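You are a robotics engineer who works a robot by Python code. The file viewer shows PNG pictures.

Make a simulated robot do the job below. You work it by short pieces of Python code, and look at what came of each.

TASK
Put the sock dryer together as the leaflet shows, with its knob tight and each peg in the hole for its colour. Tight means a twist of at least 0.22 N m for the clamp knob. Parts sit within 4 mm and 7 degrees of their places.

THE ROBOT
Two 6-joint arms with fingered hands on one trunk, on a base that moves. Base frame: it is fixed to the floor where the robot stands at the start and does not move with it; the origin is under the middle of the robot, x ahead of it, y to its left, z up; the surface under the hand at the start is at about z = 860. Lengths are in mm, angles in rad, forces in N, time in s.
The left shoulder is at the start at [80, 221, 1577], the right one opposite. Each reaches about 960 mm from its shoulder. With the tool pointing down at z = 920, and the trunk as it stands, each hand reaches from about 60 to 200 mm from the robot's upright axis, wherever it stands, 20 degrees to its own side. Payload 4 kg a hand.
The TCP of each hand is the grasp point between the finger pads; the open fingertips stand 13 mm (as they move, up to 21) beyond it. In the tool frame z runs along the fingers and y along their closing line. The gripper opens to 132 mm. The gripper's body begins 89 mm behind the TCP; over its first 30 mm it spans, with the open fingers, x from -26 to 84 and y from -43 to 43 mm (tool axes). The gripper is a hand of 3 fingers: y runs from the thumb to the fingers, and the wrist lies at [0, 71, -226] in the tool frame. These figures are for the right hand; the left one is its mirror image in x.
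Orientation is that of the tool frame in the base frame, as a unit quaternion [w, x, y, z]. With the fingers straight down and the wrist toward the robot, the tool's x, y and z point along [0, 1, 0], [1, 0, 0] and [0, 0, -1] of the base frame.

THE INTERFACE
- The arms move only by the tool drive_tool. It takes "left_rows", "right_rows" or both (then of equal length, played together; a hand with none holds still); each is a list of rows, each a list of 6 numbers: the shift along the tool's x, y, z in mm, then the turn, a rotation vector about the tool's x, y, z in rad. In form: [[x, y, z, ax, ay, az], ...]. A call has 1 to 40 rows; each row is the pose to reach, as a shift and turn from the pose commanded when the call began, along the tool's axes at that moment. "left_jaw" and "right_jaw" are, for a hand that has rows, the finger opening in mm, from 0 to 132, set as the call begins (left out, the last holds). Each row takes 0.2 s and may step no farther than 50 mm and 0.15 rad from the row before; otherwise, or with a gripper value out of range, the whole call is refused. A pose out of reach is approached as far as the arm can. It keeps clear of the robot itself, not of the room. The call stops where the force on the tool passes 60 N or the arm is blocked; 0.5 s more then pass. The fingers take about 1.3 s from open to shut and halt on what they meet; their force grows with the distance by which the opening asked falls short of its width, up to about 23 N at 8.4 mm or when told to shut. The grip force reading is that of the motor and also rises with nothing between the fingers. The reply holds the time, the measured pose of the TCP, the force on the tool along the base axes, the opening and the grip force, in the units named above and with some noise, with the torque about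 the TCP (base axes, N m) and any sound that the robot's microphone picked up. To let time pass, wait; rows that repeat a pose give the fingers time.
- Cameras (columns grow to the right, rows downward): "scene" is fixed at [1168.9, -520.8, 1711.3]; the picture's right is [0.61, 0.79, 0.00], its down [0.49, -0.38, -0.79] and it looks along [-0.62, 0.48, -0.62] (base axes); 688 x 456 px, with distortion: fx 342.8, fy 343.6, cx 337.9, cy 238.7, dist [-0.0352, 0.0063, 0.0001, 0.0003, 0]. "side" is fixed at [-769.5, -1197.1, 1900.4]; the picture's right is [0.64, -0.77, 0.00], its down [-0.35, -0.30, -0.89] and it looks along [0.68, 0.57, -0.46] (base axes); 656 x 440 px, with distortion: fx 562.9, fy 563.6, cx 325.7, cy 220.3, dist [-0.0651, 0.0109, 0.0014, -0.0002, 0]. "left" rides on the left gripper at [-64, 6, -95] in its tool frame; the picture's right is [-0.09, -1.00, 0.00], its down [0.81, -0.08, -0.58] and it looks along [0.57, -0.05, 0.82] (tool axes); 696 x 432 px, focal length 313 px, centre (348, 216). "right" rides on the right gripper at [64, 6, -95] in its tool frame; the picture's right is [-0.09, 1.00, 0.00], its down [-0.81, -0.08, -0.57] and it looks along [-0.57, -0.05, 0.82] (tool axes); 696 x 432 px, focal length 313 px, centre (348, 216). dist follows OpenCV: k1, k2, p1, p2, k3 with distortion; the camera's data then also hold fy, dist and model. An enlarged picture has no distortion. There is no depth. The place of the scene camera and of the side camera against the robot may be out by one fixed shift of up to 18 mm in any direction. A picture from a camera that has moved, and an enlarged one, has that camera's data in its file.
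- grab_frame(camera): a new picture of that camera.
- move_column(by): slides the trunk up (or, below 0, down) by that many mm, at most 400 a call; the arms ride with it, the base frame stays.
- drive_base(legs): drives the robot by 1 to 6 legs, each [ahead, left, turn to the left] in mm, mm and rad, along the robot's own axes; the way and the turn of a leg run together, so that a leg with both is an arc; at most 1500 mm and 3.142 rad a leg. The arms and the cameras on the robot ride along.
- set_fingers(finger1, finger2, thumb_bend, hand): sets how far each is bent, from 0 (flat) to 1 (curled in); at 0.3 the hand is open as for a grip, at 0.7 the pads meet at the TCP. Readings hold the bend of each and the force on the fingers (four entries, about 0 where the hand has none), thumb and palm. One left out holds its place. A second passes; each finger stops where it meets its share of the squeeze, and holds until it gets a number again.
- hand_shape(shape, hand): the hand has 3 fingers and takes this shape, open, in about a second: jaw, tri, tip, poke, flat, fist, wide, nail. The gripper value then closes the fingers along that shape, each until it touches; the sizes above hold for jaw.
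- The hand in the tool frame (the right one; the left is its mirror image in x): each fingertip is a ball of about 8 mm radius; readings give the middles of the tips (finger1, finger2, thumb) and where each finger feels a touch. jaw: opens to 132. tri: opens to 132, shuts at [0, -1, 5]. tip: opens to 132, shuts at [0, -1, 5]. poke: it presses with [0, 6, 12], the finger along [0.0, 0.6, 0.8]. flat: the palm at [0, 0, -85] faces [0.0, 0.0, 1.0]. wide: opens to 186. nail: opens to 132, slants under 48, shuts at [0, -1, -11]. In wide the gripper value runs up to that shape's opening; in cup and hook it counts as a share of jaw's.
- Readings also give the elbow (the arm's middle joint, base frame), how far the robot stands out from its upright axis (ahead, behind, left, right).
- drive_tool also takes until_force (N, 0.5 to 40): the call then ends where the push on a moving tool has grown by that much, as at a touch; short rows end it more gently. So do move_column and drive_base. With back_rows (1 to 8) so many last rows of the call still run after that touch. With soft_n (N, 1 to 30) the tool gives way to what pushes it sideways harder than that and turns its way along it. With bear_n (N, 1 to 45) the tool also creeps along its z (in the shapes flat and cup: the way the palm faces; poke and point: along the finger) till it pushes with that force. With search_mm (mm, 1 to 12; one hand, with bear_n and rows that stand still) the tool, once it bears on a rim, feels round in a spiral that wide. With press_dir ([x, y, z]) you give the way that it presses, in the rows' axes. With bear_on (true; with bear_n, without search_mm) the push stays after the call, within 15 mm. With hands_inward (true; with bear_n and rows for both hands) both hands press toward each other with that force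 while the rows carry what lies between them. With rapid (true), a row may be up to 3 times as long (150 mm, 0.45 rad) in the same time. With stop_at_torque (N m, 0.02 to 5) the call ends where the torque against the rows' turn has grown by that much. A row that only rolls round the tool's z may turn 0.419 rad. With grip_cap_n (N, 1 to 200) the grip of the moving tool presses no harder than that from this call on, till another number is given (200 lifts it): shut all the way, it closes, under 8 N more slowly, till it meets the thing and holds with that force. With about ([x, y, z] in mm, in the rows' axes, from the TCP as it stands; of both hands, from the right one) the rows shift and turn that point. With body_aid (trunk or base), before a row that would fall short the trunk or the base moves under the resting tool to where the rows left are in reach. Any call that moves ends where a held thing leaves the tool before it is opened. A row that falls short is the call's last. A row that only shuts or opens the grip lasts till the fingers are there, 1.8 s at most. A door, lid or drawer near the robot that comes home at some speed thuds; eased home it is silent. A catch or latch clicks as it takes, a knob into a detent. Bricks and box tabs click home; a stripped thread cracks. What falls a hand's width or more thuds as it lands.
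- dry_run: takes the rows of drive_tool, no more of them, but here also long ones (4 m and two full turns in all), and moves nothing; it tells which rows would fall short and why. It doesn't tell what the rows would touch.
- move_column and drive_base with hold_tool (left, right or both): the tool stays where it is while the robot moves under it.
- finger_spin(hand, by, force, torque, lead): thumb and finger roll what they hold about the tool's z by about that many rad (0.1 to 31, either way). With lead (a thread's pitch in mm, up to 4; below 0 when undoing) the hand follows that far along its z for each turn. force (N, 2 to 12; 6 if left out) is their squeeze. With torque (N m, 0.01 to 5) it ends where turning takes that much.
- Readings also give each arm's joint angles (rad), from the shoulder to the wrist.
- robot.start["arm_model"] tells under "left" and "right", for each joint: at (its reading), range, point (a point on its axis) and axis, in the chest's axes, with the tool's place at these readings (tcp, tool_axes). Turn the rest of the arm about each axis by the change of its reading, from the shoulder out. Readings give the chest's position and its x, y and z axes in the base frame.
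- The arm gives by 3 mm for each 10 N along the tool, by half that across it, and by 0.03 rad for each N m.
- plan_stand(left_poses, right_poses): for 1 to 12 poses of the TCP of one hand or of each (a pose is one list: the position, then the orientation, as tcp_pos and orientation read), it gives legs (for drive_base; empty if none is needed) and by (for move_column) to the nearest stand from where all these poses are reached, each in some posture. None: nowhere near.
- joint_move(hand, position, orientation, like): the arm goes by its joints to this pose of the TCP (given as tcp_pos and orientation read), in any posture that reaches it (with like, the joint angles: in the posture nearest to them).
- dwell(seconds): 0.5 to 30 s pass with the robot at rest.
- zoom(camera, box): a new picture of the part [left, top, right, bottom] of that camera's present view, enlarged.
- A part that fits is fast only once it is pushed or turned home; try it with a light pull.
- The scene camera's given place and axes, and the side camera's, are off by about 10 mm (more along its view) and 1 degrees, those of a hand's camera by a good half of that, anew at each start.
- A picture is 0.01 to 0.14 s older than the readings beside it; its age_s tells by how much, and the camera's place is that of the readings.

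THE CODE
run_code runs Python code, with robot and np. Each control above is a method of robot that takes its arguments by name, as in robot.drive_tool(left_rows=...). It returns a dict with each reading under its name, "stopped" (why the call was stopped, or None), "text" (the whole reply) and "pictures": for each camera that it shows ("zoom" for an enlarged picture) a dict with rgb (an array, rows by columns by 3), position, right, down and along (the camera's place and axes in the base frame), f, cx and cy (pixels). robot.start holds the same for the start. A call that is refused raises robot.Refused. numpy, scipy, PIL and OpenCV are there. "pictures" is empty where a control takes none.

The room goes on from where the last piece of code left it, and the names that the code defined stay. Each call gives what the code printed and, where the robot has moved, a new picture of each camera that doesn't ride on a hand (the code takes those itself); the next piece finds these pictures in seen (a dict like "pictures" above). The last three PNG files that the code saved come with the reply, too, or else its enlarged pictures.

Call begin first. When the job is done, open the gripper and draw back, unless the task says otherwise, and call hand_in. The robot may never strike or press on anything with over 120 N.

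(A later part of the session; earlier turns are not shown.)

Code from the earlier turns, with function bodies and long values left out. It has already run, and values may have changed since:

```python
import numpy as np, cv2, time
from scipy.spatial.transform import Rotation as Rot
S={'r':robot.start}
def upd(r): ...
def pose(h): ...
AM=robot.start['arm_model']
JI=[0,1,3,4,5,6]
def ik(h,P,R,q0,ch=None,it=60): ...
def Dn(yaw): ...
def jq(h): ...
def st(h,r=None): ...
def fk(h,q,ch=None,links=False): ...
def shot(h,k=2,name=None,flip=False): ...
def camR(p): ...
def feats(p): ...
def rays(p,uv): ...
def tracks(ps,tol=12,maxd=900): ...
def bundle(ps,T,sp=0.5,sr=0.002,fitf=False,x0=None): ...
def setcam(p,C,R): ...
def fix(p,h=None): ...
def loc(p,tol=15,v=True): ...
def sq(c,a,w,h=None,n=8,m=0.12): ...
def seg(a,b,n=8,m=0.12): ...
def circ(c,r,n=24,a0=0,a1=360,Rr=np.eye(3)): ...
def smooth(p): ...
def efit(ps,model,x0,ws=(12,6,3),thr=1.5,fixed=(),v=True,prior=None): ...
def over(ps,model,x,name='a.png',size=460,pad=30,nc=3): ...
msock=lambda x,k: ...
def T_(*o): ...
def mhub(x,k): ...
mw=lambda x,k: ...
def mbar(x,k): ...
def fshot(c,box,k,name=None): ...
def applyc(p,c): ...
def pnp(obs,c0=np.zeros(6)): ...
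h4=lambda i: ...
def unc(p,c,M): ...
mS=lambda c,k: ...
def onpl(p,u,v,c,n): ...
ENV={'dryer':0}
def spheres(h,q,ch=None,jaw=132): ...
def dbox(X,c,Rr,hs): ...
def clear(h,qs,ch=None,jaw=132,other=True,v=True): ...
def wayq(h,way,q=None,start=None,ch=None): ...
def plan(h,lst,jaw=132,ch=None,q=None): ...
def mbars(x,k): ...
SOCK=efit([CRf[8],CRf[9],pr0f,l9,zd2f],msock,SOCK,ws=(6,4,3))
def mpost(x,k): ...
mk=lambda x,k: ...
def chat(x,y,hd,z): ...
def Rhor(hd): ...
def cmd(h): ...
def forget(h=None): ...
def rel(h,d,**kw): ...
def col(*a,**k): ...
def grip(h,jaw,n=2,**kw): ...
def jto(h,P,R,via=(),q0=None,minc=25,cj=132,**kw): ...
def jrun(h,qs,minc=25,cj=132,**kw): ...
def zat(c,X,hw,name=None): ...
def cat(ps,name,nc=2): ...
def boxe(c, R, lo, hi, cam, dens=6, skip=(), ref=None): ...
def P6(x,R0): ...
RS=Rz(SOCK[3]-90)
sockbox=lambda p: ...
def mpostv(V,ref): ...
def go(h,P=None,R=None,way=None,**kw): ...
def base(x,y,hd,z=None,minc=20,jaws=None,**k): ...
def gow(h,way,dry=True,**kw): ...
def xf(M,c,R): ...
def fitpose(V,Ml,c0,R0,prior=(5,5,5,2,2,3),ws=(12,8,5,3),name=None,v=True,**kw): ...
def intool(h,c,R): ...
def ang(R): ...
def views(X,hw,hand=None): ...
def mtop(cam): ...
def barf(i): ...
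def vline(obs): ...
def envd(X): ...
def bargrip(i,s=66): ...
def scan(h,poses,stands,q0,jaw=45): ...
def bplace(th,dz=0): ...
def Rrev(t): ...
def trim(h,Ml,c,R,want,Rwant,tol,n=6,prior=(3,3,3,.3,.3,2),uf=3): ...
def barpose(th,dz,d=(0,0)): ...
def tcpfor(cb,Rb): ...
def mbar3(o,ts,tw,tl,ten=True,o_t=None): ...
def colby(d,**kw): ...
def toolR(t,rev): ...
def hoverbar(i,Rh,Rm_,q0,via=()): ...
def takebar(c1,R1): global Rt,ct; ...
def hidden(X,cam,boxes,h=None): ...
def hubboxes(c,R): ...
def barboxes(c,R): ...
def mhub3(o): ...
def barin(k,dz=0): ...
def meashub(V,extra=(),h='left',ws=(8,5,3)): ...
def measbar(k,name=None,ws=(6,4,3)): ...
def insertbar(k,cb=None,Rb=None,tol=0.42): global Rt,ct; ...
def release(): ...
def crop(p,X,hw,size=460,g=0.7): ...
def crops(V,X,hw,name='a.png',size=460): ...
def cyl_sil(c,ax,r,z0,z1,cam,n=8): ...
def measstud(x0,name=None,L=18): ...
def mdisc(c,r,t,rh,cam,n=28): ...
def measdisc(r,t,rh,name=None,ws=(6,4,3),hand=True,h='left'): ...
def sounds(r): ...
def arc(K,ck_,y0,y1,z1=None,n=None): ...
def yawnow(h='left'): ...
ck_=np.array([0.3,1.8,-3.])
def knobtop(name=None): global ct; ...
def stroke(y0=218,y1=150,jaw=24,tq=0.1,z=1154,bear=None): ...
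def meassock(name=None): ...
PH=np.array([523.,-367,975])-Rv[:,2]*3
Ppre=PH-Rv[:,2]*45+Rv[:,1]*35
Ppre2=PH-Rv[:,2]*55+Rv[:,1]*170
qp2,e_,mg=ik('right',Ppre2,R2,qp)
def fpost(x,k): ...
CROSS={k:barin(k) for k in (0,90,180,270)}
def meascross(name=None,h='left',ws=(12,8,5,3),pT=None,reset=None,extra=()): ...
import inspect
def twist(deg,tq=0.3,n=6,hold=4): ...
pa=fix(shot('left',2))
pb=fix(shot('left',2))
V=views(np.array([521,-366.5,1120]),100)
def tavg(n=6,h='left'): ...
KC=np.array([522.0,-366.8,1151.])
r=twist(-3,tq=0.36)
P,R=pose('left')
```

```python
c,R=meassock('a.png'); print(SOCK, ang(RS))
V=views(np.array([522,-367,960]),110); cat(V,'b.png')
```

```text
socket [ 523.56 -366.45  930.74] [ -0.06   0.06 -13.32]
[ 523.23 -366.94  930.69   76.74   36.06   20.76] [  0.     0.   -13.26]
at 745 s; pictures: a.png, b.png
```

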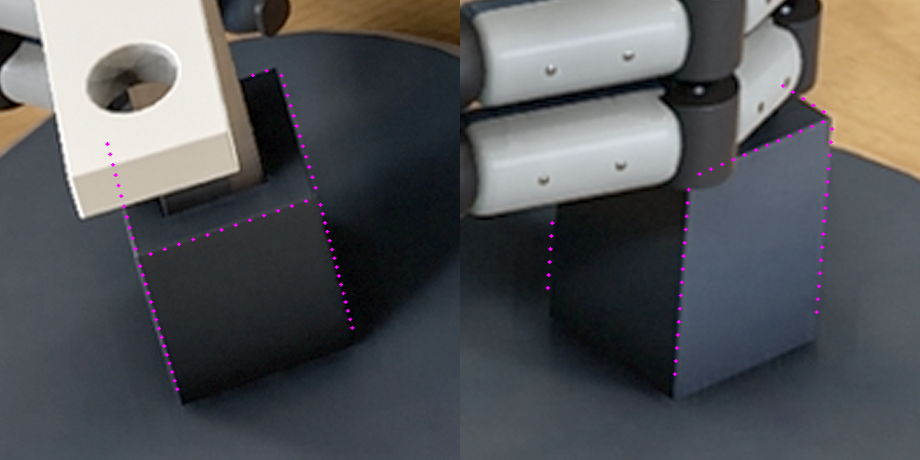

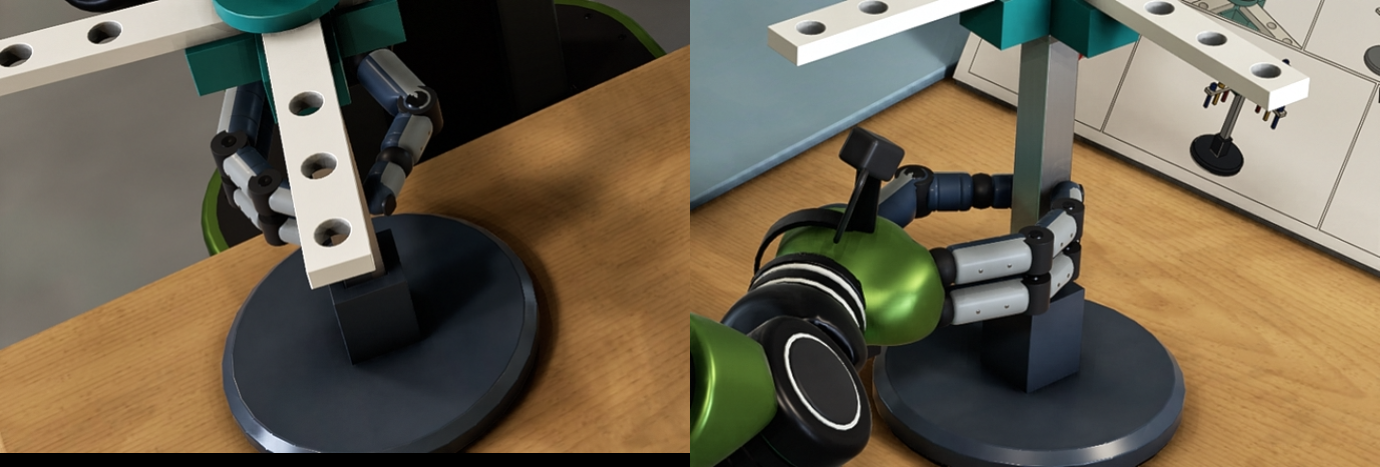

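```python
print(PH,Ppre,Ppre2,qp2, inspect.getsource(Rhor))
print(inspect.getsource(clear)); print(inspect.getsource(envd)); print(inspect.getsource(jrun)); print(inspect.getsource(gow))
for k,v in ENV.items(): print(k,v)
r=grip('right',30,4); print(r['right_wrist_force'])
r=grip('right',110,6); print(r['right_wrist_force'])
meascross()
```

```text
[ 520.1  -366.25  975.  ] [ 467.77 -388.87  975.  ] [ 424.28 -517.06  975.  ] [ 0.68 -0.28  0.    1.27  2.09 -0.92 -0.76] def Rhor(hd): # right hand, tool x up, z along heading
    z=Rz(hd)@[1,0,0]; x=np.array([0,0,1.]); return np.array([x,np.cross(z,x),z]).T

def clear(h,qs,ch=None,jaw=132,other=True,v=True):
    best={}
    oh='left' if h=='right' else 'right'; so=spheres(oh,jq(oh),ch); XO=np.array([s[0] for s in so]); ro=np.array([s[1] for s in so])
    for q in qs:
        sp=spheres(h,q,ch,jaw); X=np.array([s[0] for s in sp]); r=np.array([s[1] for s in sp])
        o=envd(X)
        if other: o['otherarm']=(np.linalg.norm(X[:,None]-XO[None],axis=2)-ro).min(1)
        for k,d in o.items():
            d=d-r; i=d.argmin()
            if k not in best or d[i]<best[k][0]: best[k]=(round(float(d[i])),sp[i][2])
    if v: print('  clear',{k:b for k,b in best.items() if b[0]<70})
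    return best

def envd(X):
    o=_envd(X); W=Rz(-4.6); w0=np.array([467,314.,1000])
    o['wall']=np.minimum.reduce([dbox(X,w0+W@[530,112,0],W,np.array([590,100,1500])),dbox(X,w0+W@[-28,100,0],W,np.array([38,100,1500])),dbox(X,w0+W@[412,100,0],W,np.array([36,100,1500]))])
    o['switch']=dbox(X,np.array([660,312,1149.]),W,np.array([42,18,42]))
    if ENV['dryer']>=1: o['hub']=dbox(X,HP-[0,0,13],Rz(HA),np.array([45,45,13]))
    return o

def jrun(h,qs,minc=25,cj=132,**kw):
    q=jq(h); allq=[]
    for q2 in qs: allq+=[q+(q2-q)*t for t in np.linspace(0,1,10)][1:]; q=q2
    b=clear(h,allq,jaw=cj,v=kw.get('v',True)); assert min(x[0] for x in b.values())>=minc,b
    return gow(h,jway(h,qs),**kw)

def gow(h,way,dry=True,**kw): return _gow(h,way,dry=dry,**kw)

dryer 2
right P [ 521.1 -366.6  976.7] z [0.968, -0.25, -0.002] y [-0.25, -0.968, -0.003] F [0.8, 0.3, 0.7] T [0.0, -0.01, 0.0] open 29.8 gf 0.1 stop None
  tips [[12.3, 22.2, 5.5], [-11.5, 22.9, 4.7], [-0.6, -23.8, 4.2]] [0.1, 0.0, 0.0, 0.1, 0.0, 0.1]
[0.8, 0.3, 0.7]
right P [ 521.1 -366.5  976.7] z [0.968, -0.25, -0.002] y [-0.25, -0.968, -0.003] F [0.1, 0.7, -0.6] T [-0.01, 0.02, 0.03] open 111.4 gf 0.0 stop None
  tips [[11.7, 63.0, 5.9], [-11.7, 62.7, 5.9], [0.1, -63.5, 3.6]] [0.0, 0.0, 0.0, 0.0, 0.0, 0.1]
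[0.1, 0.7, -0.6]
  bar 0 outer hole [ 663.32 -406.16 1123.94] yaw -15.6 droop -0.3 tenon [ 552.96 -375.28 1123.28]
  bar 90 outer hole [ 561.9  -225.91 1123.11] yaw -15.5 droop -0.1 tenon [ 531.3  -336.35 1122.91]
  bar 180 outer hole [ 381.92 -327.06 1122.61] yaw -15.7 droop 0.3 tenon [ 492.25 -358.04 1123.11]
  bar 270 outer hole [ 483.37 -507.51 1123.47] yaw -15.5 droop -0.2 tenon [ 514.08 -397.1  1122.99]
at 749 s; pictures: scene, side, 1265_zoom.png, 1266_zoom.png
```

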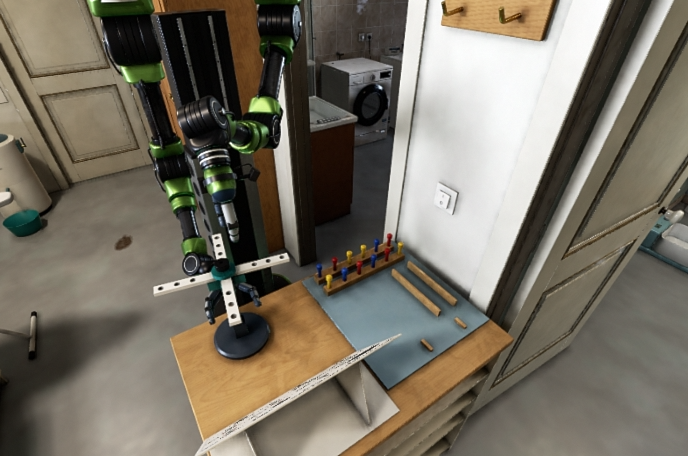

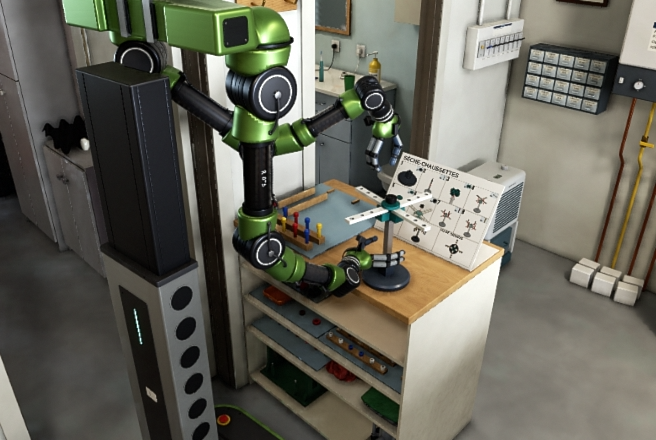

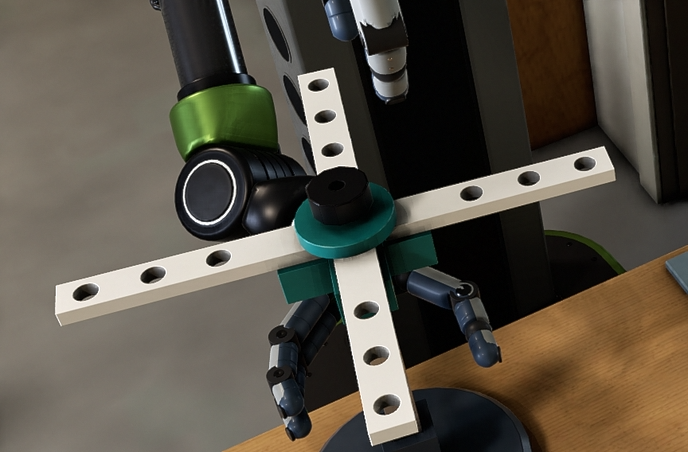

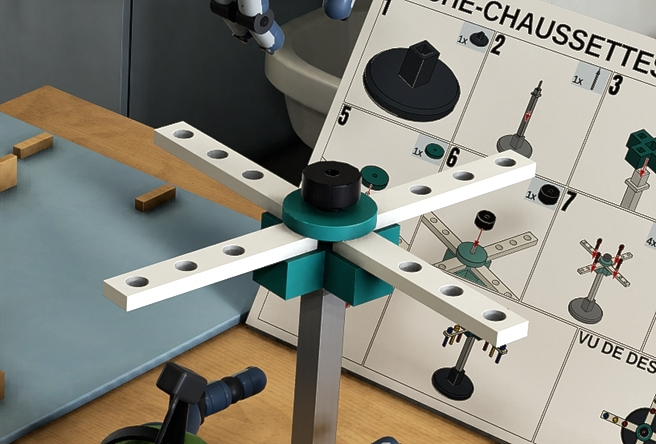

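```python
Rv=Rhor(-14.5); R2=Rhor(-35)
W1=PH-45*Rv[:,2]+35*Rv[:,1]
way=[(PH-28*Rv[:,2]+10*Rv[:,1],Rv),(W1,Rv),(Ppre2,R2)]
q=jq('right'); qs=[]
P0,R0=pose('right')
for (P,R) in way:
    for t in np.linspace(0,1,6)[1:]:
        Rm=R0@Rot.from_rotvec(t*Rot.from_matrix(R0.T@R).as_rotvec()).as_matrix()
        q,e,m=ik('right',P0+(P-P0)*t,Rm,q); qs.append(q); 
    print(q,e,m); clear('right',qs[-5:],jaw=110); P0,R0=P,R
r=go('right',way=way,step=15,astep=0.06,until_force=4)
print(r['stopped'])
```

```text
[ 0.28 -0.23  0.    1.23  2.12 -0.89 -0.78] 1.0622523766289481e-07 0.7378323852114161
  clear {'table': (66, 'palm'), 'base': (49, 'finger'), 'post': (31, 'finger'), 'dryer': (-1, 'cam'), 'hub': (53, 'cam')}
[ 0.4  -0.27  0.    1.26  2.02 -0.98 -0.72] 1.3194699779077053e-07 0.8393285319153185
  clear {'base': (43, 'finger'), 'post': (22, 'finger'), 'dryer': (0, 'cam')}
[ 0.68 -0.28  0.    1.27  2.09 -0.92 -0.76] 4.872957560528727e-06 0.7704682579710163
  clear {'base': (41, 'finger'), 'post': (17, 'finger'), 'dryer': (24, 'cam')}
right P [ 425.4 -518.1  976. ] z [0.819, -0.573, 0.002] y [-0.573, -0.819, 0.001] F [-0.4, 0.1, 0.4] T [0.03, 0.01, 0.0] open 111.4 gf 0.0 stop None
None
at 757 s; pictures: scene, side
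```

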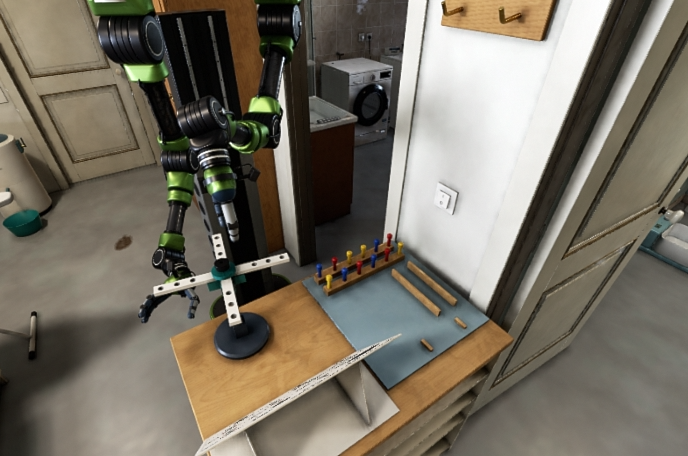

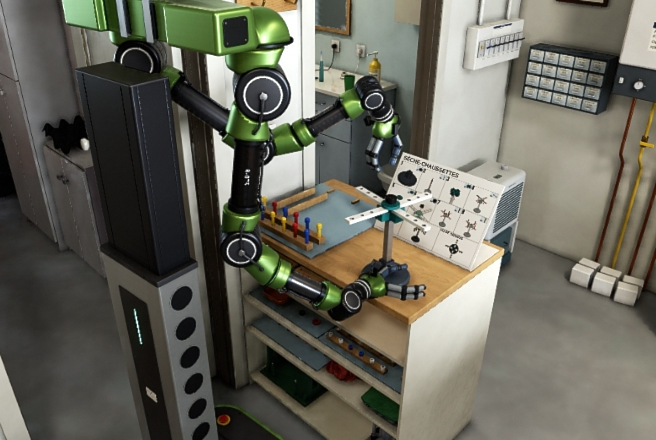

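```python
qpark=np.array([1.15,0.05,0,1.15,1.0,-0.8,-0.6])
print(fk('right',qpark))
r=jrun('right',[qpark],minc=20,cj=112)
print(jq('right'))
meascross('a.png')
```

```text
(array([ 376.04, -774.23,  947.05]), array([[ 0.62, -0.35,  0.7 ],
       [ 0.5 , -0.5 , -0.7 ],
       [ 0.6 ,  0.79, -0.14]]))
  clear {'table': (52, 'finger')}
right P [ 375.7 -775.7  949.1] z [0.699, -0.701, -0.142] y [-0.345, -0.505, 0.792] F [0.4, 0.2, -0.2] T [0.0, -0.01, -0.02] open 111.4 gf 0.0 stop None
[ 1.16  0.04  0.    1.16  1.   -0.81 -0.61]
  bar 0 outer hole [ 663.31 -406.17 1123.94] yaw -15.6 droop -0.3 tenon [ 552.96 -375.28 1123.3 ]
  bar 90 outer hole [ 561.9  -225.92 1123.12] yaw -15.5 droop -0.1 tenon [ 531.29 -336.35 1122.9 ]
  bar 180 outer hole [ 381.92 -327.06 1122.61] yaw -15.7 droop 0.2 tenon [ 492.26 -358.02 1123.08]
  bar 270 outer hole [ 483.36 -507.5  1123.48] yaw -15.6 droop -0.3 tenon [ 514.12 -397.11 1122.95]
at 760 s; pictures: scene, side, a.png
```

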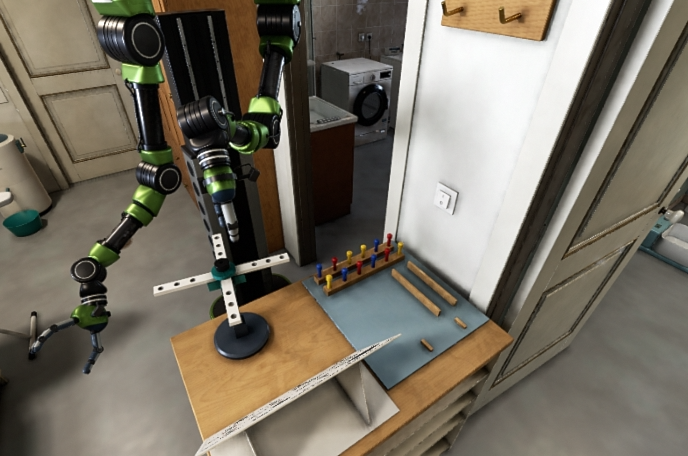

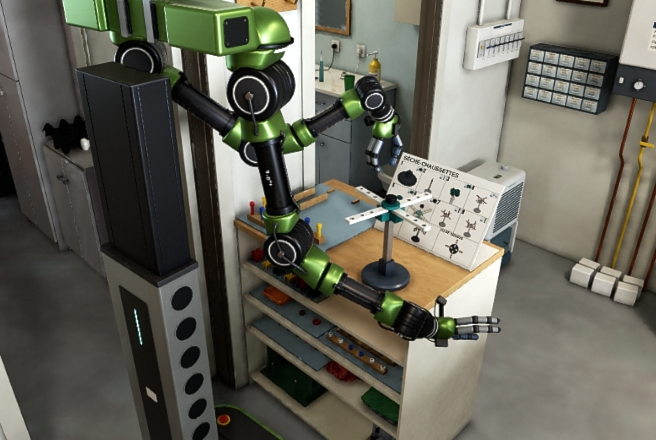

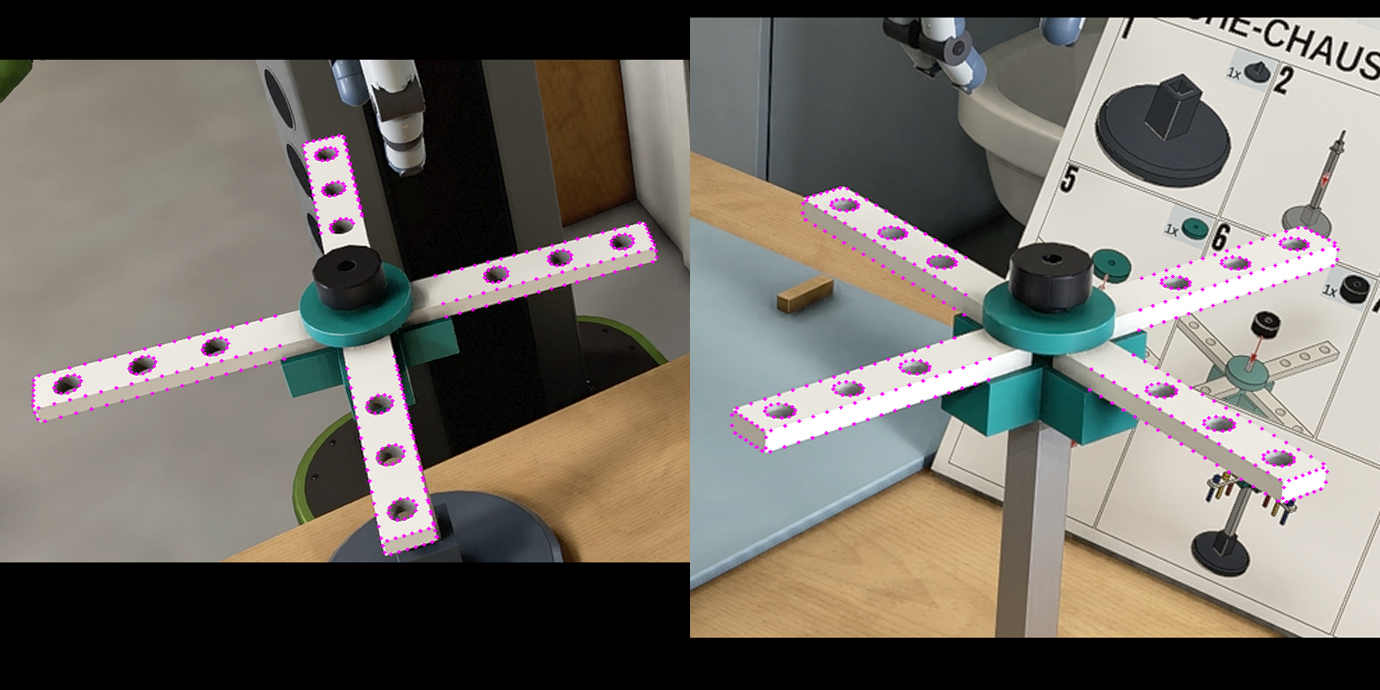

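```python
V=[zat('scene',np.array([515,-20,920.]),70),zat('scene',np.array([525,100,920.]),70),zat('scene',np.array([535,210,920.]),70),zat('side',np.array([520,30,920.]),90)]
cat(V,'a.png')
```

```text
at 760 s; pictures: a.png
```

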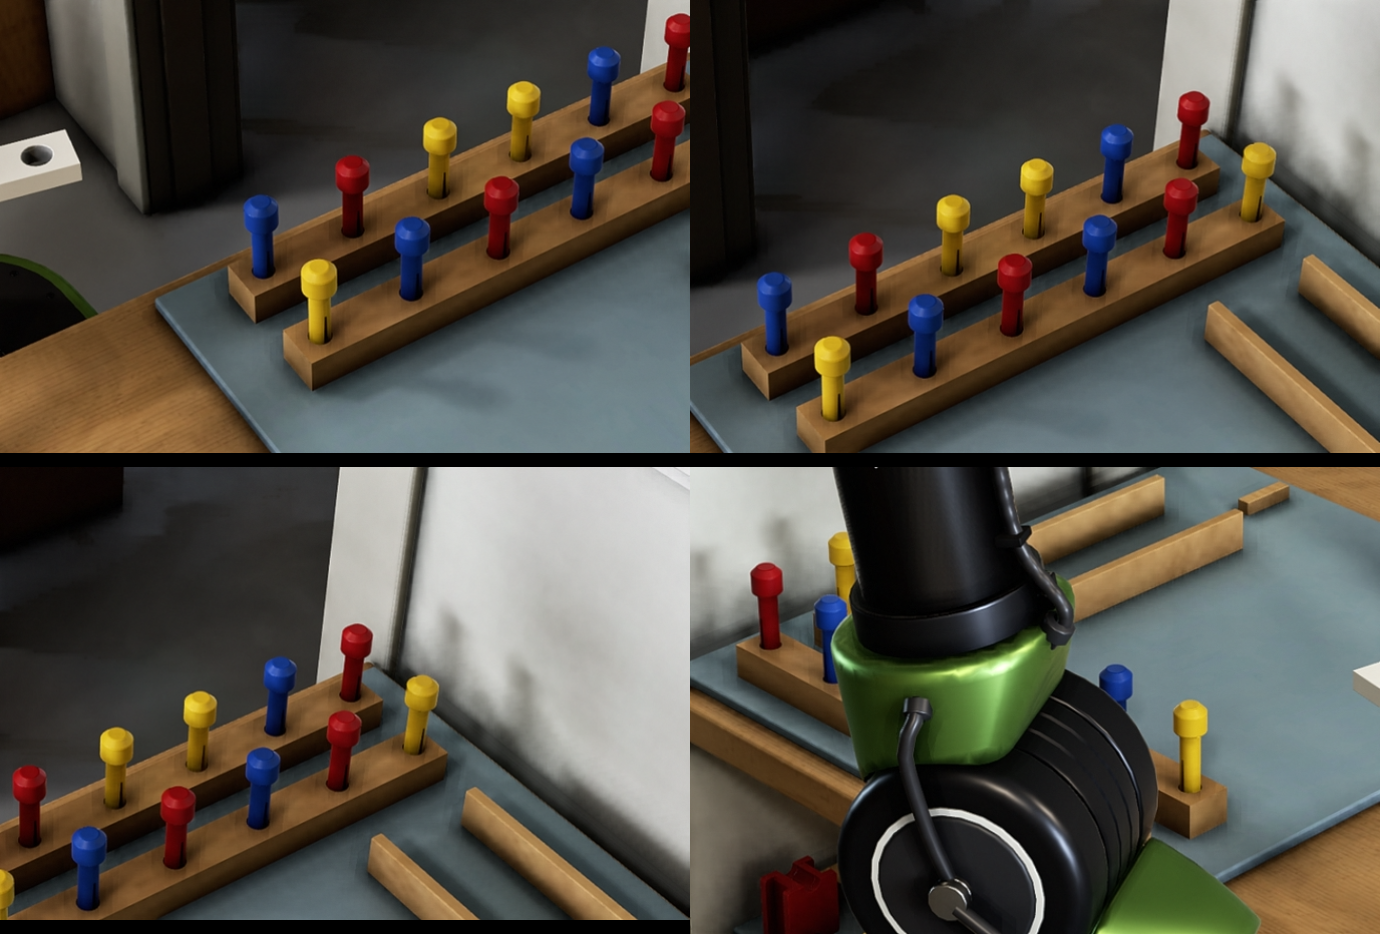

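```python
print(AM['left']['range'])
u=np.array([0.08,0.997,0]); 
PEG={}
for i,cn in enumerate('brYYbr'.lower()): PEG[('n',i)]=[cn,np.array([483.7,-59.9,940.5])+62*i*u]
for i,cn in enumerate('ybrbry'): PEG[('f',i)]=[cn,np.array([544.0,-65.5,940.5])+62*i*u]
def hole(k,j):
    c,R=CROSS[k]; return c+R@[36*j,0,0]   # j=0 outer,1 middle,2 inner
def yawset(P,ch,q0,ign=('table','pegs','dryer','hub','post'),jaw=35,step=10):
    out={}
    for br in (-1,1):
        for yw in range(0,360,step):
            best=None
            for q4 in (-1.2,0.0,1.2):
              for q6 in (-2,0,2):
                q,e,mg=ik('left',P,Dn(yw),[-0.8,0.6,0,1.2,q4,br*1.2,q6],ch,25)
                if e<2e-3 and mg>0.08 and np.sign(q[5])==br and (best is None or mg>best[1]): best=(q,mg)
              if best: break
            if best:
                cl=clear('left',[best[0]],ch,jaw,other=False,v=False); m=min(v[0] for k,v in cl.items() if k not in ign)
                if m>3: out[(br,yw)]=(best[0],best[1],m)
    return out
import time; t=time.time()
ch=chat(70,-110,0,1520)
for nm,P in [('n0',PEG['n',0][1]),('f5',PEG['f',5][1]),('n5',PEG['n',5][1]),('h0',hole(0,0)+[0,0,75]),('h270',hole(270,0)+[0,0,75])]:
    o=yawset(P,ch,None,step=20); print(nm,[(k,round(v[1],2),v[2]) for k,v in o.items()])
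print(time.time()-t)
```

```text
[[-1.8675, 1.8675], [-1.15192, 2.16421], [0.0, 0.0], [0.03491, 2.56563], [-2.86234, 2.86234], [-2.00713, 2.00713], [-3.00197, 3.00197]]
n0 [((-1, 60), np.float64(0.15), 218), ((-1, 80), np.float64(0.37), 218), ((-1, 100), np.float64(0.59), 221), ((-1, 120), np.float64(0.59), 229), ((-1, 140), np.float64(0.16), 240), ((-1, 180), np.float64(0.49), 253), ((-1, 200), np.float64(0.64), 246), ((-1, 220), np.float64(0.42), 241), ((-1, 240), np.float64(0.2), 237), ((1, 60), np.float64(0.15), 218), ((1, 80), np.float64(0.37), 218), ((1, 100), np.float64(0.33), 221), ((1, 120), np.float64(0.17), 229), ((1, 180), np.float64(0.11), 253), ((1, 200), np.float64(0.3), 246), ((1, 220), np.float64(0.4), 241), ((1, 240), np.float64(0.2), 237)]
f5 [((-1, 220), np.float64(0.37), 7), ((-1, 240), np.float64(0.71), 23), ((-1, 260), np.float64(0.51), 20), ((-1, 280), np.float64(0.29), 21), ((-1, 300), np.float64(0.09), 27), ((1, 240), np.float64(0.26), 23), ((1, 260), np.float64(0.38), 20), ((1, 280), np.float64(0.29), 21), ((1, 300), np.float64(0.09), 27)]
n5 [((-1, 240), np.float64(0.67), 14), ((-1, 260), np.float64(0.52), 19), ((-1, 280), np.float64(0.3), 20), ((-1, 300), np.float64(0.09), 17), ((1, 240), np.float64(0.23), 14), ((1, 260), np.float64(0.37), 19), ((1, 280), np.float64(0.3), 20), ((1, 300), np.float64(0.09), 17)]
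h0 [((-1, 60), np.float64(0.3), 204), ((-1, 80), np.float64(0.56), 209), ((-1, 100), np.float64(0.5), 212), ((-1, 120), np.float64(0.13), 210), ((-1, 160), np.float64(0.33), 202), ((-1, 180), np.float64(0.61), 201), ((-1, 200), np.float64(0.51), 203), ((1, 60), np.float64(0.3), 204), ((1, 80), np.float64(0.31), 209), ((1, 100), np.float64(0.14), 212), ((1, 180), np.float64(0.24), 201), ((1, 200), np.float64(0.37), 203)]
h270 [((-1, 40), np.float64(0.32), 264), ((-1, 60), np.float64(0.45), 264), ((-1, 80), np.float64(0.52), 264), ((-1, 100), np.float64(0.18), 264), ((-1, 140), np.float64(0.25), 264), ((-1, 160), np.float64(0.54), 264), ((-1, 180), np.float64(0.42), 264), ((-1, 200), np.float64(0.3), 264), ((1, 40), np.float64(0.32), 264), ((1, 60), np.float64(0.34), 264), ((1, 80), np.float64(0.17), 264), ((1, 160), np.float64(0.2), 264), ((1, 180), np.float64(0.35), 264), ((1, 200), np.float64(0.3), 264)]
41.70783281326294
at 760 s; pictures: none, as the robot has not moved
```

```python
go('left',np.array([440,-120,1250.]),Dn(215))
base(70,-110,0); print(S['r']['robot x, y, heading'],S['r']['stopped'])
col(1500); st('left'); st('right'); print(S['r']['chest position'])
go('left',np.array([510,0,1040.]),Dn(215),jaw=36)
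pL=fix(shot('left',2,'a.png'))
```

```text
chk left 7 rows; margin 0.00 err 0.071 jump 0.11 [-0.69  0.42  2.02 -0.78 -2.01 -2.35]
Traceback (most recent call last):
  File "code124", line 1, in <module>
    go('left',np.array([440,-120,1250.]),Dn(215))
    ~~^^^^^^^^^^^^^^^^^^^^^^^^^^^^^^^^^^^^^^^^^^^
  File "code49", line 6, in go
    r=_go(h,way=way,**kw)
  File "code34", line 13, in go
    chk(h,way); raise Exception('path not ok')
                ^^^^^^^^^^^^^^^^^^^^^^^^^^^^^^
Exception: path not ok
at 760 s; pictures: none, as the robot has not moved
```

```python
def sol(P,yw,ch,low=False):
    best=None
    for q0 in ([-0.8,0.7,0,1.3,-0.4,-1.5,(2.0 if low else -2.0)],[-0.3,0.3,0,1.3,0,-1.3,(2.0 if low else -2.0)],[-0.3,0.3,0,1.3,-0.8,-1.3,(1.0 if low else -1.0)]):
        q,e,mg=ik('left',P,Dn(yw),q0,ch,30)
        if e<2e-3 and q[5]<0 and (best is None or mg>best[1]): best=(q,mg)
        if best and best[1]>0.1: break
    return best
for stand in [(70,-110,0),(40,-110,0),(40,-160,0)]:
  ch=chat(*stand,1578); print(stand)
  for k,yws,low in ((0,(200,),0),(90,(165,180),0),(180,(200,225),0),(270,(165,180),0),(0,(75,),1),(180,(75,95),1)):
    for j in (0,2):
      for yw in yws:
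        b=sol(hole(k,j)+[0,0,90],yw,ch,low); print('  ',k,j,yw,None if b is None else (b[0][JI].round(2).tolist(),round(b[1],2)))
```

```text
(70, -110, 0)
   0 0 200 ([-0.88, 1.16, 0.46, -0.66, -1.4, -1.87], np.float64(0.43))
   0 2 200 ([-0.95, 0.86, 1.05, -0.67, -1.67, -2.0], np.float64(0.34))
   90 0 165 ([-0.75, 0.41, 1.87, -0.31, -1.64, -2.77], np.float64(0.23))
   90 0 180 ([-0.78, 0.43, 1.83, -0.47, -1.71, -2.56], np.float64(0.3))
   90 2 165 ([-0.88, 0.49, 1.73, -0.38, -1.62, -2.66], np.float64(0.34))
   90 2 180 ([-0.91, 0.52, 1.68, -0.53, -1.7, -2.44], np.float64(0.3))
   180 0 200 None
   180 0 225 None
   180 2 200 ([-1.12, 0.56, 1.6, -0.76, -1.96, -2.05], np.float64(0.05))
   180 2 225 None
   270 0 165 ([-1.16, 0.91, 0.96, -0.53, -1.42, -2.28], np.float64(0.59))
   270 0 180 ([-1.17, 0.98, 0.83, -0.63, -1.51, -2.03], np.float64(0.5))
   270 2 165 ([-1.08, 0.73, 1.29, -0.49, -1.52, -2.42], np.float64(0.49))
   270 2 180 ([-1.1, 0.78, 1.21, -0.61, -1.62, -2.19], np.float64(0.39))
   0 0 75 ([-0.71, 1.1, 0.58, 0.63, -1.38, 1.99], np.float64(0.54))
   0 2 75 ([-0.75, 0.82, 1.13, 0.6, -1.58, 2.19], np.float64(0.43))
   180 0 75 ([-0.98, 0.36, 1.94, 0.52, -1.77, 2.54], np.float64(0.23))
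   180 0 95 ([-1.03, 0.33, 2.0, 0.29, -1.68, 2.81], np.float64(0.19))
   180 2 75 ([-0.89, 0.49, 1.74, 0.56, -1.74, 2.43], np.float64(0.27))
   180 2 95 ([-0.92, 0.45, 1.8, 0.35, -1.63, 2.72], np.float64(0.28))
(40, -110, 0)
   0 0 200 None
   0 2 200 ([-0.91, 0.93, 0.92, -0.66, -1.6, -1.98], np.float64(0.41))
   90 0 165 ([-0.71, 0.46, 1.79, -0.28, -1.6, -2.79], np.float64(0.21))
   90 0 180 ([-0.74, 0.48, 1.75, -0.45, -1.67, -2.57], np.float64(0.34))
   90 2 165 ([-0.84, 0.54, 1.65, -0.35, -1.58, -2.68], np.float64(0.32))
   90 2 180 ([-0.86, 0.57, 1.6, -0.51, -1.66, -2.46], np.float64(0.35))
   180 0 200 None
   180 0 225 None
   180 2 200 ([-1.07, 0.6, 1.54, -0.74, -1.91, -2.06], np.float64(0.09))
   180 2 225 None
   270 0 165 ([-1.12, 0.96, 0.86, -0.52, -1.35, -2.29], np.float64(0.65))
   270 0 180 ([-1.13, 1.04, 0.71, -0.62, -1.44, -2.02], np.float64(0.57))
   270 2 165 ([-1.04, 0.78, 1.21, -0.47, -1.47, -2.44], np.float64(0.54))
   270 2 180 ([-1.06, 0.82, 1.13, -0.59, -1.56, -2.2], np.float64(0.44))
   0 0 75 None
   0 2 75 ([-0.72, 0.89, 0.99, 0.62, -1.54, 2.12], np.float64(0.47))
   180 0 75 ([-0.93, 0.4, 1.88, 0.54, -1.77, 2.49], np.float64(0.23))
   180 0 95 ([-0.97, 0.36, 1.94, 0.33, -1.67, 2.77], np.float64(0.23))
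   180 2 75 ([-0.84, 0.53, 1.66, 0.58, -1.73, 2.38], np.float64(0.28))
   180 2 95 ([-0.88, 0.49, 1.73, 0.38, -1.61, 2.67], np.float64(0.33))
(40, -160, 0)
   0 0 200 ([-0.8, 1.03, 0.72, -0.63, -1.45, -2.01], np.float64(0.55))
   0 2 200 ([-0.86, 0.8, 1.18, -0.65, -1.67, -2.1], np.float64(0.34))
   90 0 165 ([-0.63, 0.39, 1.9, -0.23, -1.63, -2.87], np.float64(0.14))
   90 0 180 ([-0.66, 0.41, 1.87, -0.41, -1.69, -2.65], np.float64(0.32))
   90 2 165 ([-0.77, 0.46, 1.79, -0.31, -1.61, -2.75], np.float64(0.25))
   90 2 180 ([-0.8, 0.48, 1.75, -0.48, -1.69, -2.54], np.float64(0.32))
   180 0 200 None
   180 0 225 None
   180 2 200 ([-1.03, 0.5, 1.72, -0.74, -1.94, -2.15], np.float64(0.06))
   180 2 225 None
   270 0 165 ([-1.08, 0.8, 1.17, -0.49, -1.47, -2.4], np.float64(0.54))
   270 0 180 ([-1.1, 0.85, 1.08, -0.61, -1.57, -2.15], np.float64(0.44))
   270 2 165 ([-1.0, 0.66, 1.43, -0.44, -1.54, -2.52], np.float64(0.47))
   270 2 180 ([-1.02, 0.7, 1.36, -0.58, -1.64, -2.29], np.float64(0.37))
   0 0 75 ([-0.62, 1.06, 0.67, 0.65, -1.47, 1.95], np.float64(0.54))
   0 2 75 ([-0.66, 0.79, 1.19, 0.64, -1.65, 2.13], np.float64(0.36))
   180 0 75 ([-0.86, 0.31, 2.02, 0.59, -1.84, 2.47], np.float64(0.16))
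   180 0 95 ([-0.9, 0.28, 2.08, 0.37, -1.73, 2.74], np.float64(0.27))
   180 2 75 ([-0.78, 0.45, 1.8, 0.62, -1.81, 2.37], np.float64(0.2))
   180 2 95 ([-0.81, 0.41, 1.87, 0.42, -1.69, 2.65], np.float64(0.32))
at 760 s; pictures: none, as the robot has not moved
```

```python
ch=chat(60,-140,0,1512)
for key,yws,low in ((('n',0),(75,190),0),(('n',1),(190,210),0),(('f',2),(200,220),0),(('f',4),(220,240),0),(('n',4),(220,240),0),(('n',5),(240,255,270),0),(('f',5),(240,255,270),0)):
    for yw in yws:
        b=sol(PEG[key][1]-[0,0,5],yw,ch,yw<130)
        if b: 
            cl=clear('left',[b[0]],ch,32,other=False,v=False)
        print(key,yw,None if b is None else (b[0][JI].round(2).tolist(),round(b[1],2),cl['wall'],cl['switch']))
go('left',np.array([450,-130,1235.]),Dn(185),jaw=36)
base(60,-140,0); print(S['r']['robot x, y, heading'],S['r']['stopped']); st('left'); st('right'); print(S['r']['chest position'])
```

```text
('n', 0) 75 ([-0.2, -0.04, 1.8, 0.71, -1.76, 1.66], np.float64(0.25), (232, 'fore'), (245, 'wrist'))
('n', 0) 190 ([-0.52, -0.18, 1.94, -0.45, -1.23, -2.41], np.float64(0.59), (281, 'elbow'), (313, 'cam'))
('n', 1) 190 ([-0.33, -0.24, 1.99, -0.34, -1.15, -2.6], np.float64(0.4), (223, 'cam'), (259, 'cam'))
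('n', 1) 210 ([-0.39, -0.19, 1.96, -0.55, -1.33, -2.22], np.float64(0.61), (234, 'cam'), (278, 'cam'))
('f', 2) 200 ([-0.14, -0.09, 1.85, -0.34, -1.15, -2.61], np.float64(0.39), (177, 'cam'), (189, 'cam'))
('f', 2) 220 ([-0.19, -0.04, 1.81, -0.54, -1.32, -2.23], np.float64(0.68), (187, 'cam'), (204, 'neck'))
('f', 4) 220 ([0.14, -0.03, 1.79, -0.38, -1.17, -2.55], np.float64(0.45), (69, 'cam'), (85, 'neck'))
('f', 4) 240 ([0.1, 0.02, 1.74, -0.57, -1.35, -2.18], np.float64(0.66), (83, 'cam'), (86, 'neck'))
('n', 4) 220 ([0.19, -0.18, 1.95, -0.35, -1.16, -2.59], np.float64(0.41), (57, 'cam'), (116, 'neck'))
('n', 4) 240 ([0.13, -0.14, 1.91, -0.55, -1.34, -2.22], np.float64(0.66), (76, 'cam'), (116, 'neck'))
('n', 5) 240 ([0.31, -0.09, 1.86, -0.48, -1.25, -2.37], np.float64(0.63), (14, 'cam'), (76, 'neck'))
('n', 5) 255 ([0.27, -0.05, 1.82, -0.6, -1.4, -2.12], np.float64(0.61), (20, 'finger'), (76, 'neck'))
('n', 5) 270 ([0.26, -0.01, 1.77, -0.67, -1.56, -1.89], np.float64(0.45), (20, 'finger'), (74, 'neck'))
('f', 5) 240 ([0.25, 0.06, 1.69, -0.5, -1.27, -2.31], np.float64(0.69), (24, 'finger'), (32, 'neck'))
('f', 5) 255 ([0.22, 0.1, 1.65, -0.62, -1.41, -2.06], np.float64(0.6), (21, 'finger'), (32, 'neck'))
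('f', 5) 270 ([0.21, 0.15, 1.59, -0.68, -1.57, -1.84], np.float64(0.44), (21, 'finger'), (31, 'neck'))
left P [ 452.  -127.4 1234.7] z [-0.005, -0.006, -1.0] y [-0.996, -0.088, 0.006] F [0.1, -0.3, -0.1] T [-0.01, -0.01, 0.0] open 35.9 gf 0.1 stop None
base [57.2, -139.0, -0.009] [56.9, -138.0, 1570.6] None
[57.2, -139.0, -0.009] None
left P [ 537.8 -170.9 1235.9] z [0.0, -0.006, -1.0] y [-0.997, -0.075, 0.0] F [0.5, -0.4, -0.8] T [0.02, 0.01, 0.01] open 35.9 gf 0.0 stop None
right P [ 456.7 -815.4  950.1] z [0.692, -0.709, -0.138] y [-0.357, -0.502, 0.788] F [0.8, -0.2, 0.3] T [0.02, -0.02, 0.0] open 111.6 gf 0.1 stop None
[56.9, -138.0, 1570.6]
at 764 s; pictures: scene, side
```

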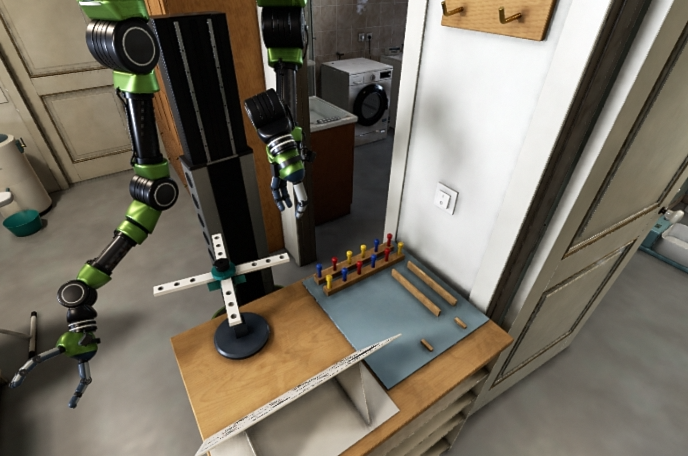

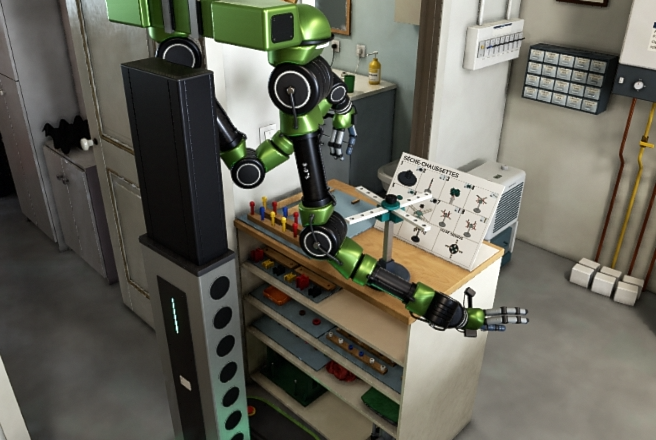

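```python
r=colby(6); print(S['r']['chest position'])
P=PEG['n',1][1]+[0,0,60]
go('left',way=[(np.array([500,-20,1150.]),Dn(200)),(P,Dn(200))],jaw=36,hold=1)
pL=fix(shot('left',2,'a.png'))
pS=zat('scene',PEG['n',1][1]-[0,0,25],30); pD=zat('side',PEG['n',1][1]-[0,0,25],30); cat([pS,pD],'b.png')
```

```text
colby 6 dTCP [ 1.2 -0.1  5.5] F [-0.2, 0.3, -0.4] [0.01, -0.01, -0.01] None
[57.9, -139.7, 1575.2]
left P [490.9   2.5 998.9] z [0.002, -0.004, -1.0] y [-0.94, -0.341, -0.001] F [0.1, 0.0, 0.4] T [0.0, -0.02, -0.02] open 35.9 gf 0.0 stop None
at 767 s; pictures: scene, side, a.png, b.png
```

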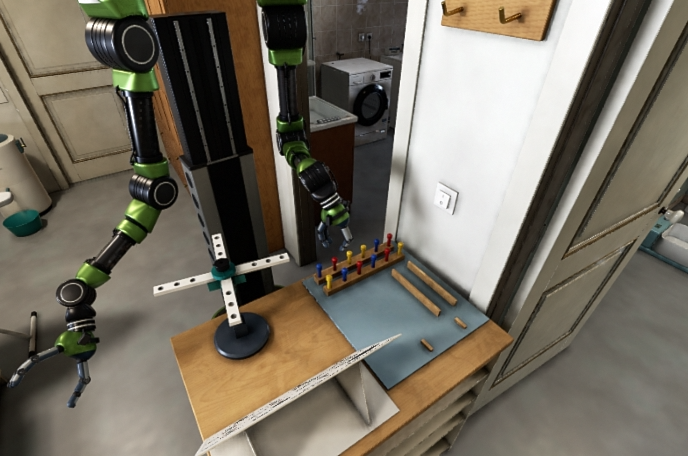

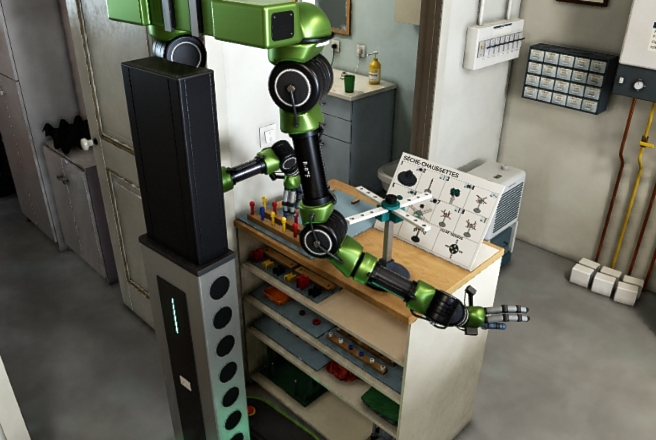

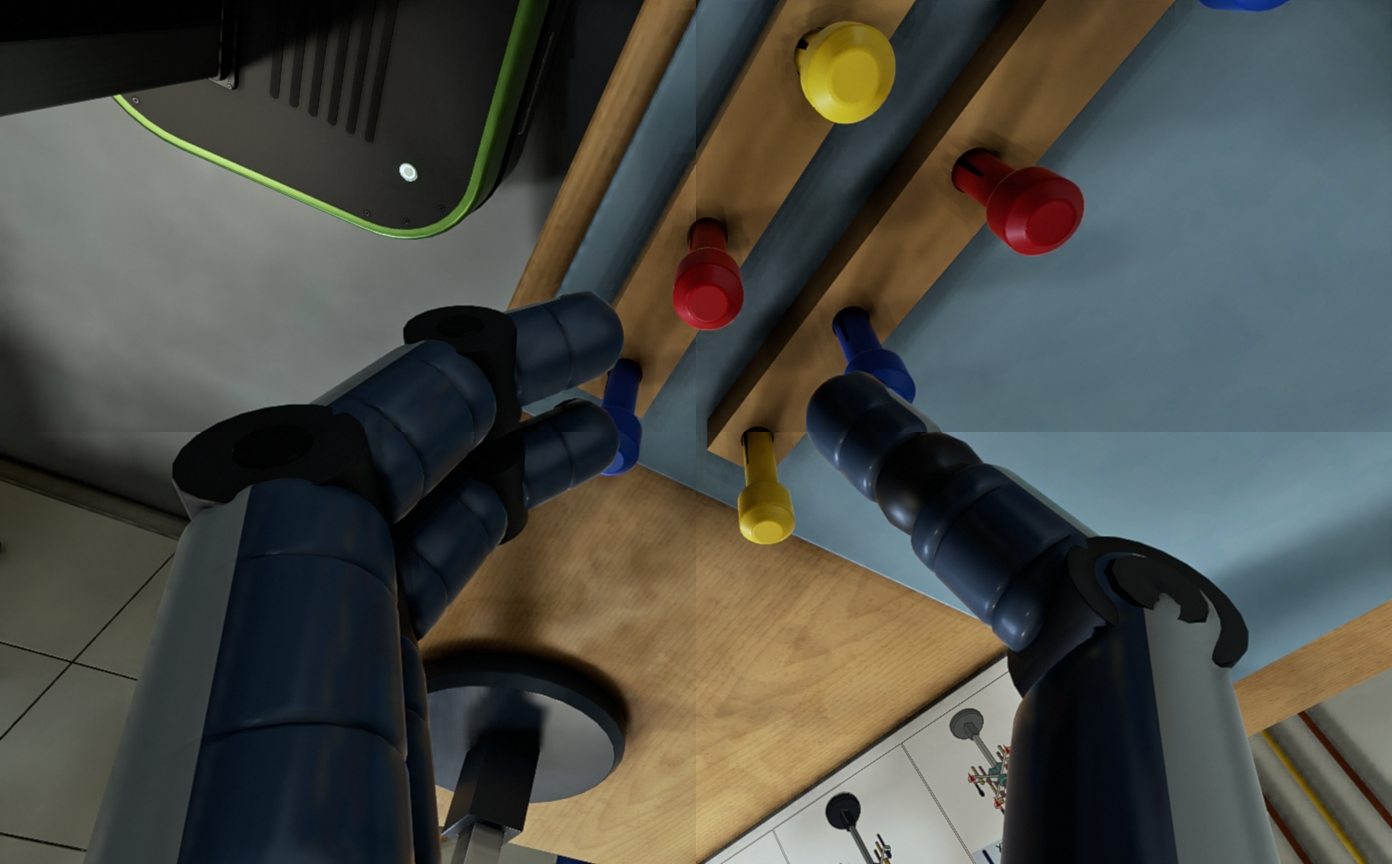

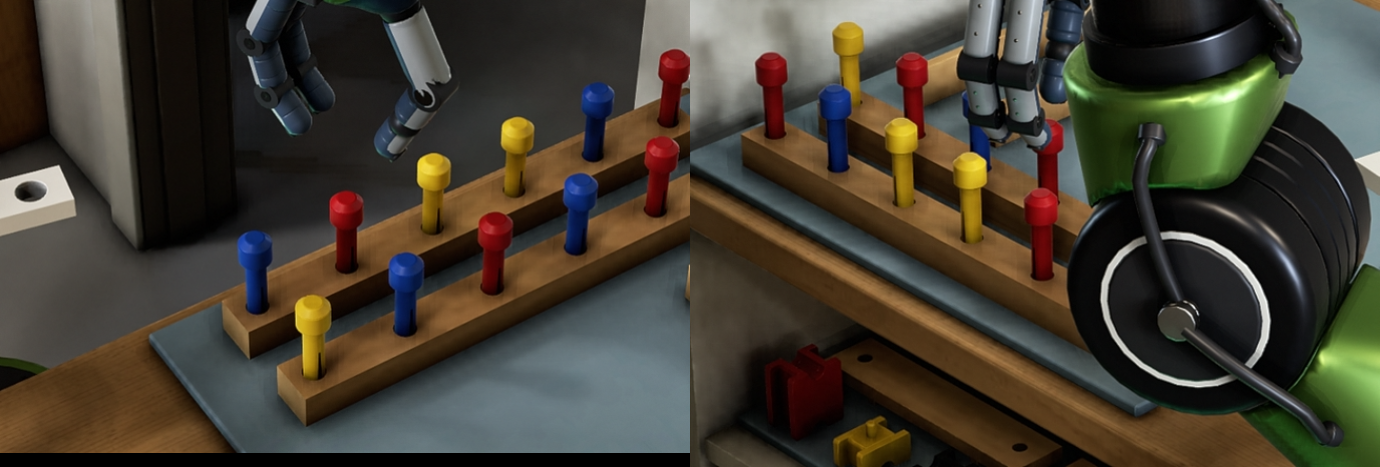

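```python
def mpeg(cam,d=(9,5.6,5.5,4,16),zs=(-48,-26),tip=None,nc=20):
    # local frame: origin head top, z up; cam in local coords
    rh,rs,rt,c1,h1=d; cam=np.array(cam,float); a=np.degrees(np.arctan2(cam[1],cam[0])); ez=np.array([0,0,1.])
    M=[circ([0,0,0],rt,12),circ([0,0,-c1],rh,nc//2+4,a+80,a+280) if cam[2]/np.hypot(*cam[:2])>1.0 else circ([0,0,-c1],rh,6,a+80,a+105),circ([0,0,-h1],rh,nc//2,a-80,a+80),cyl_sil([0,0,0],ez,rh,-c1-1,-h1+1,cam,6),cyl_sil([0,0,0],ez,rs,zs[0],zs[1],cam,10)]
    return np.vstack(M)
keys=[('n',1),('n',2),('n',3),('n',4),('n',5)]
V=[zat('scene',PEG['n',3][1]-[0,0,25],30),pS,pD]
def mod(x,k):
    out=[]
    for i,key in enumerate(keys):
        c=np.array([x[6+2*i],x[7+2*i],x[0]]); M=mpeg(V[k]['position']-c,x[1:6],zs=(-46,-28)); M[:,:3]+=c; out.append(M)
    return np.vstack(out)
x0=[940.5,9,5.6,5.5,4,16]+[v for key in keys for v in PEG[key][1][:2]]
x=efit(V,mod,x0,ws=(8,5,3,2))
over(V,mod,x,'a.png',size=690,nc=2)
xp=x
```

```text
fit [943.03   9.42   5.72   5.54   4.2   15.9  490.34   1.06 494.99  60.88 499.89 120.75 505.01 180.53 509.73 240.43] n 887 med 0.38 inl 0.96
at 767 s; pictures: a.png
```

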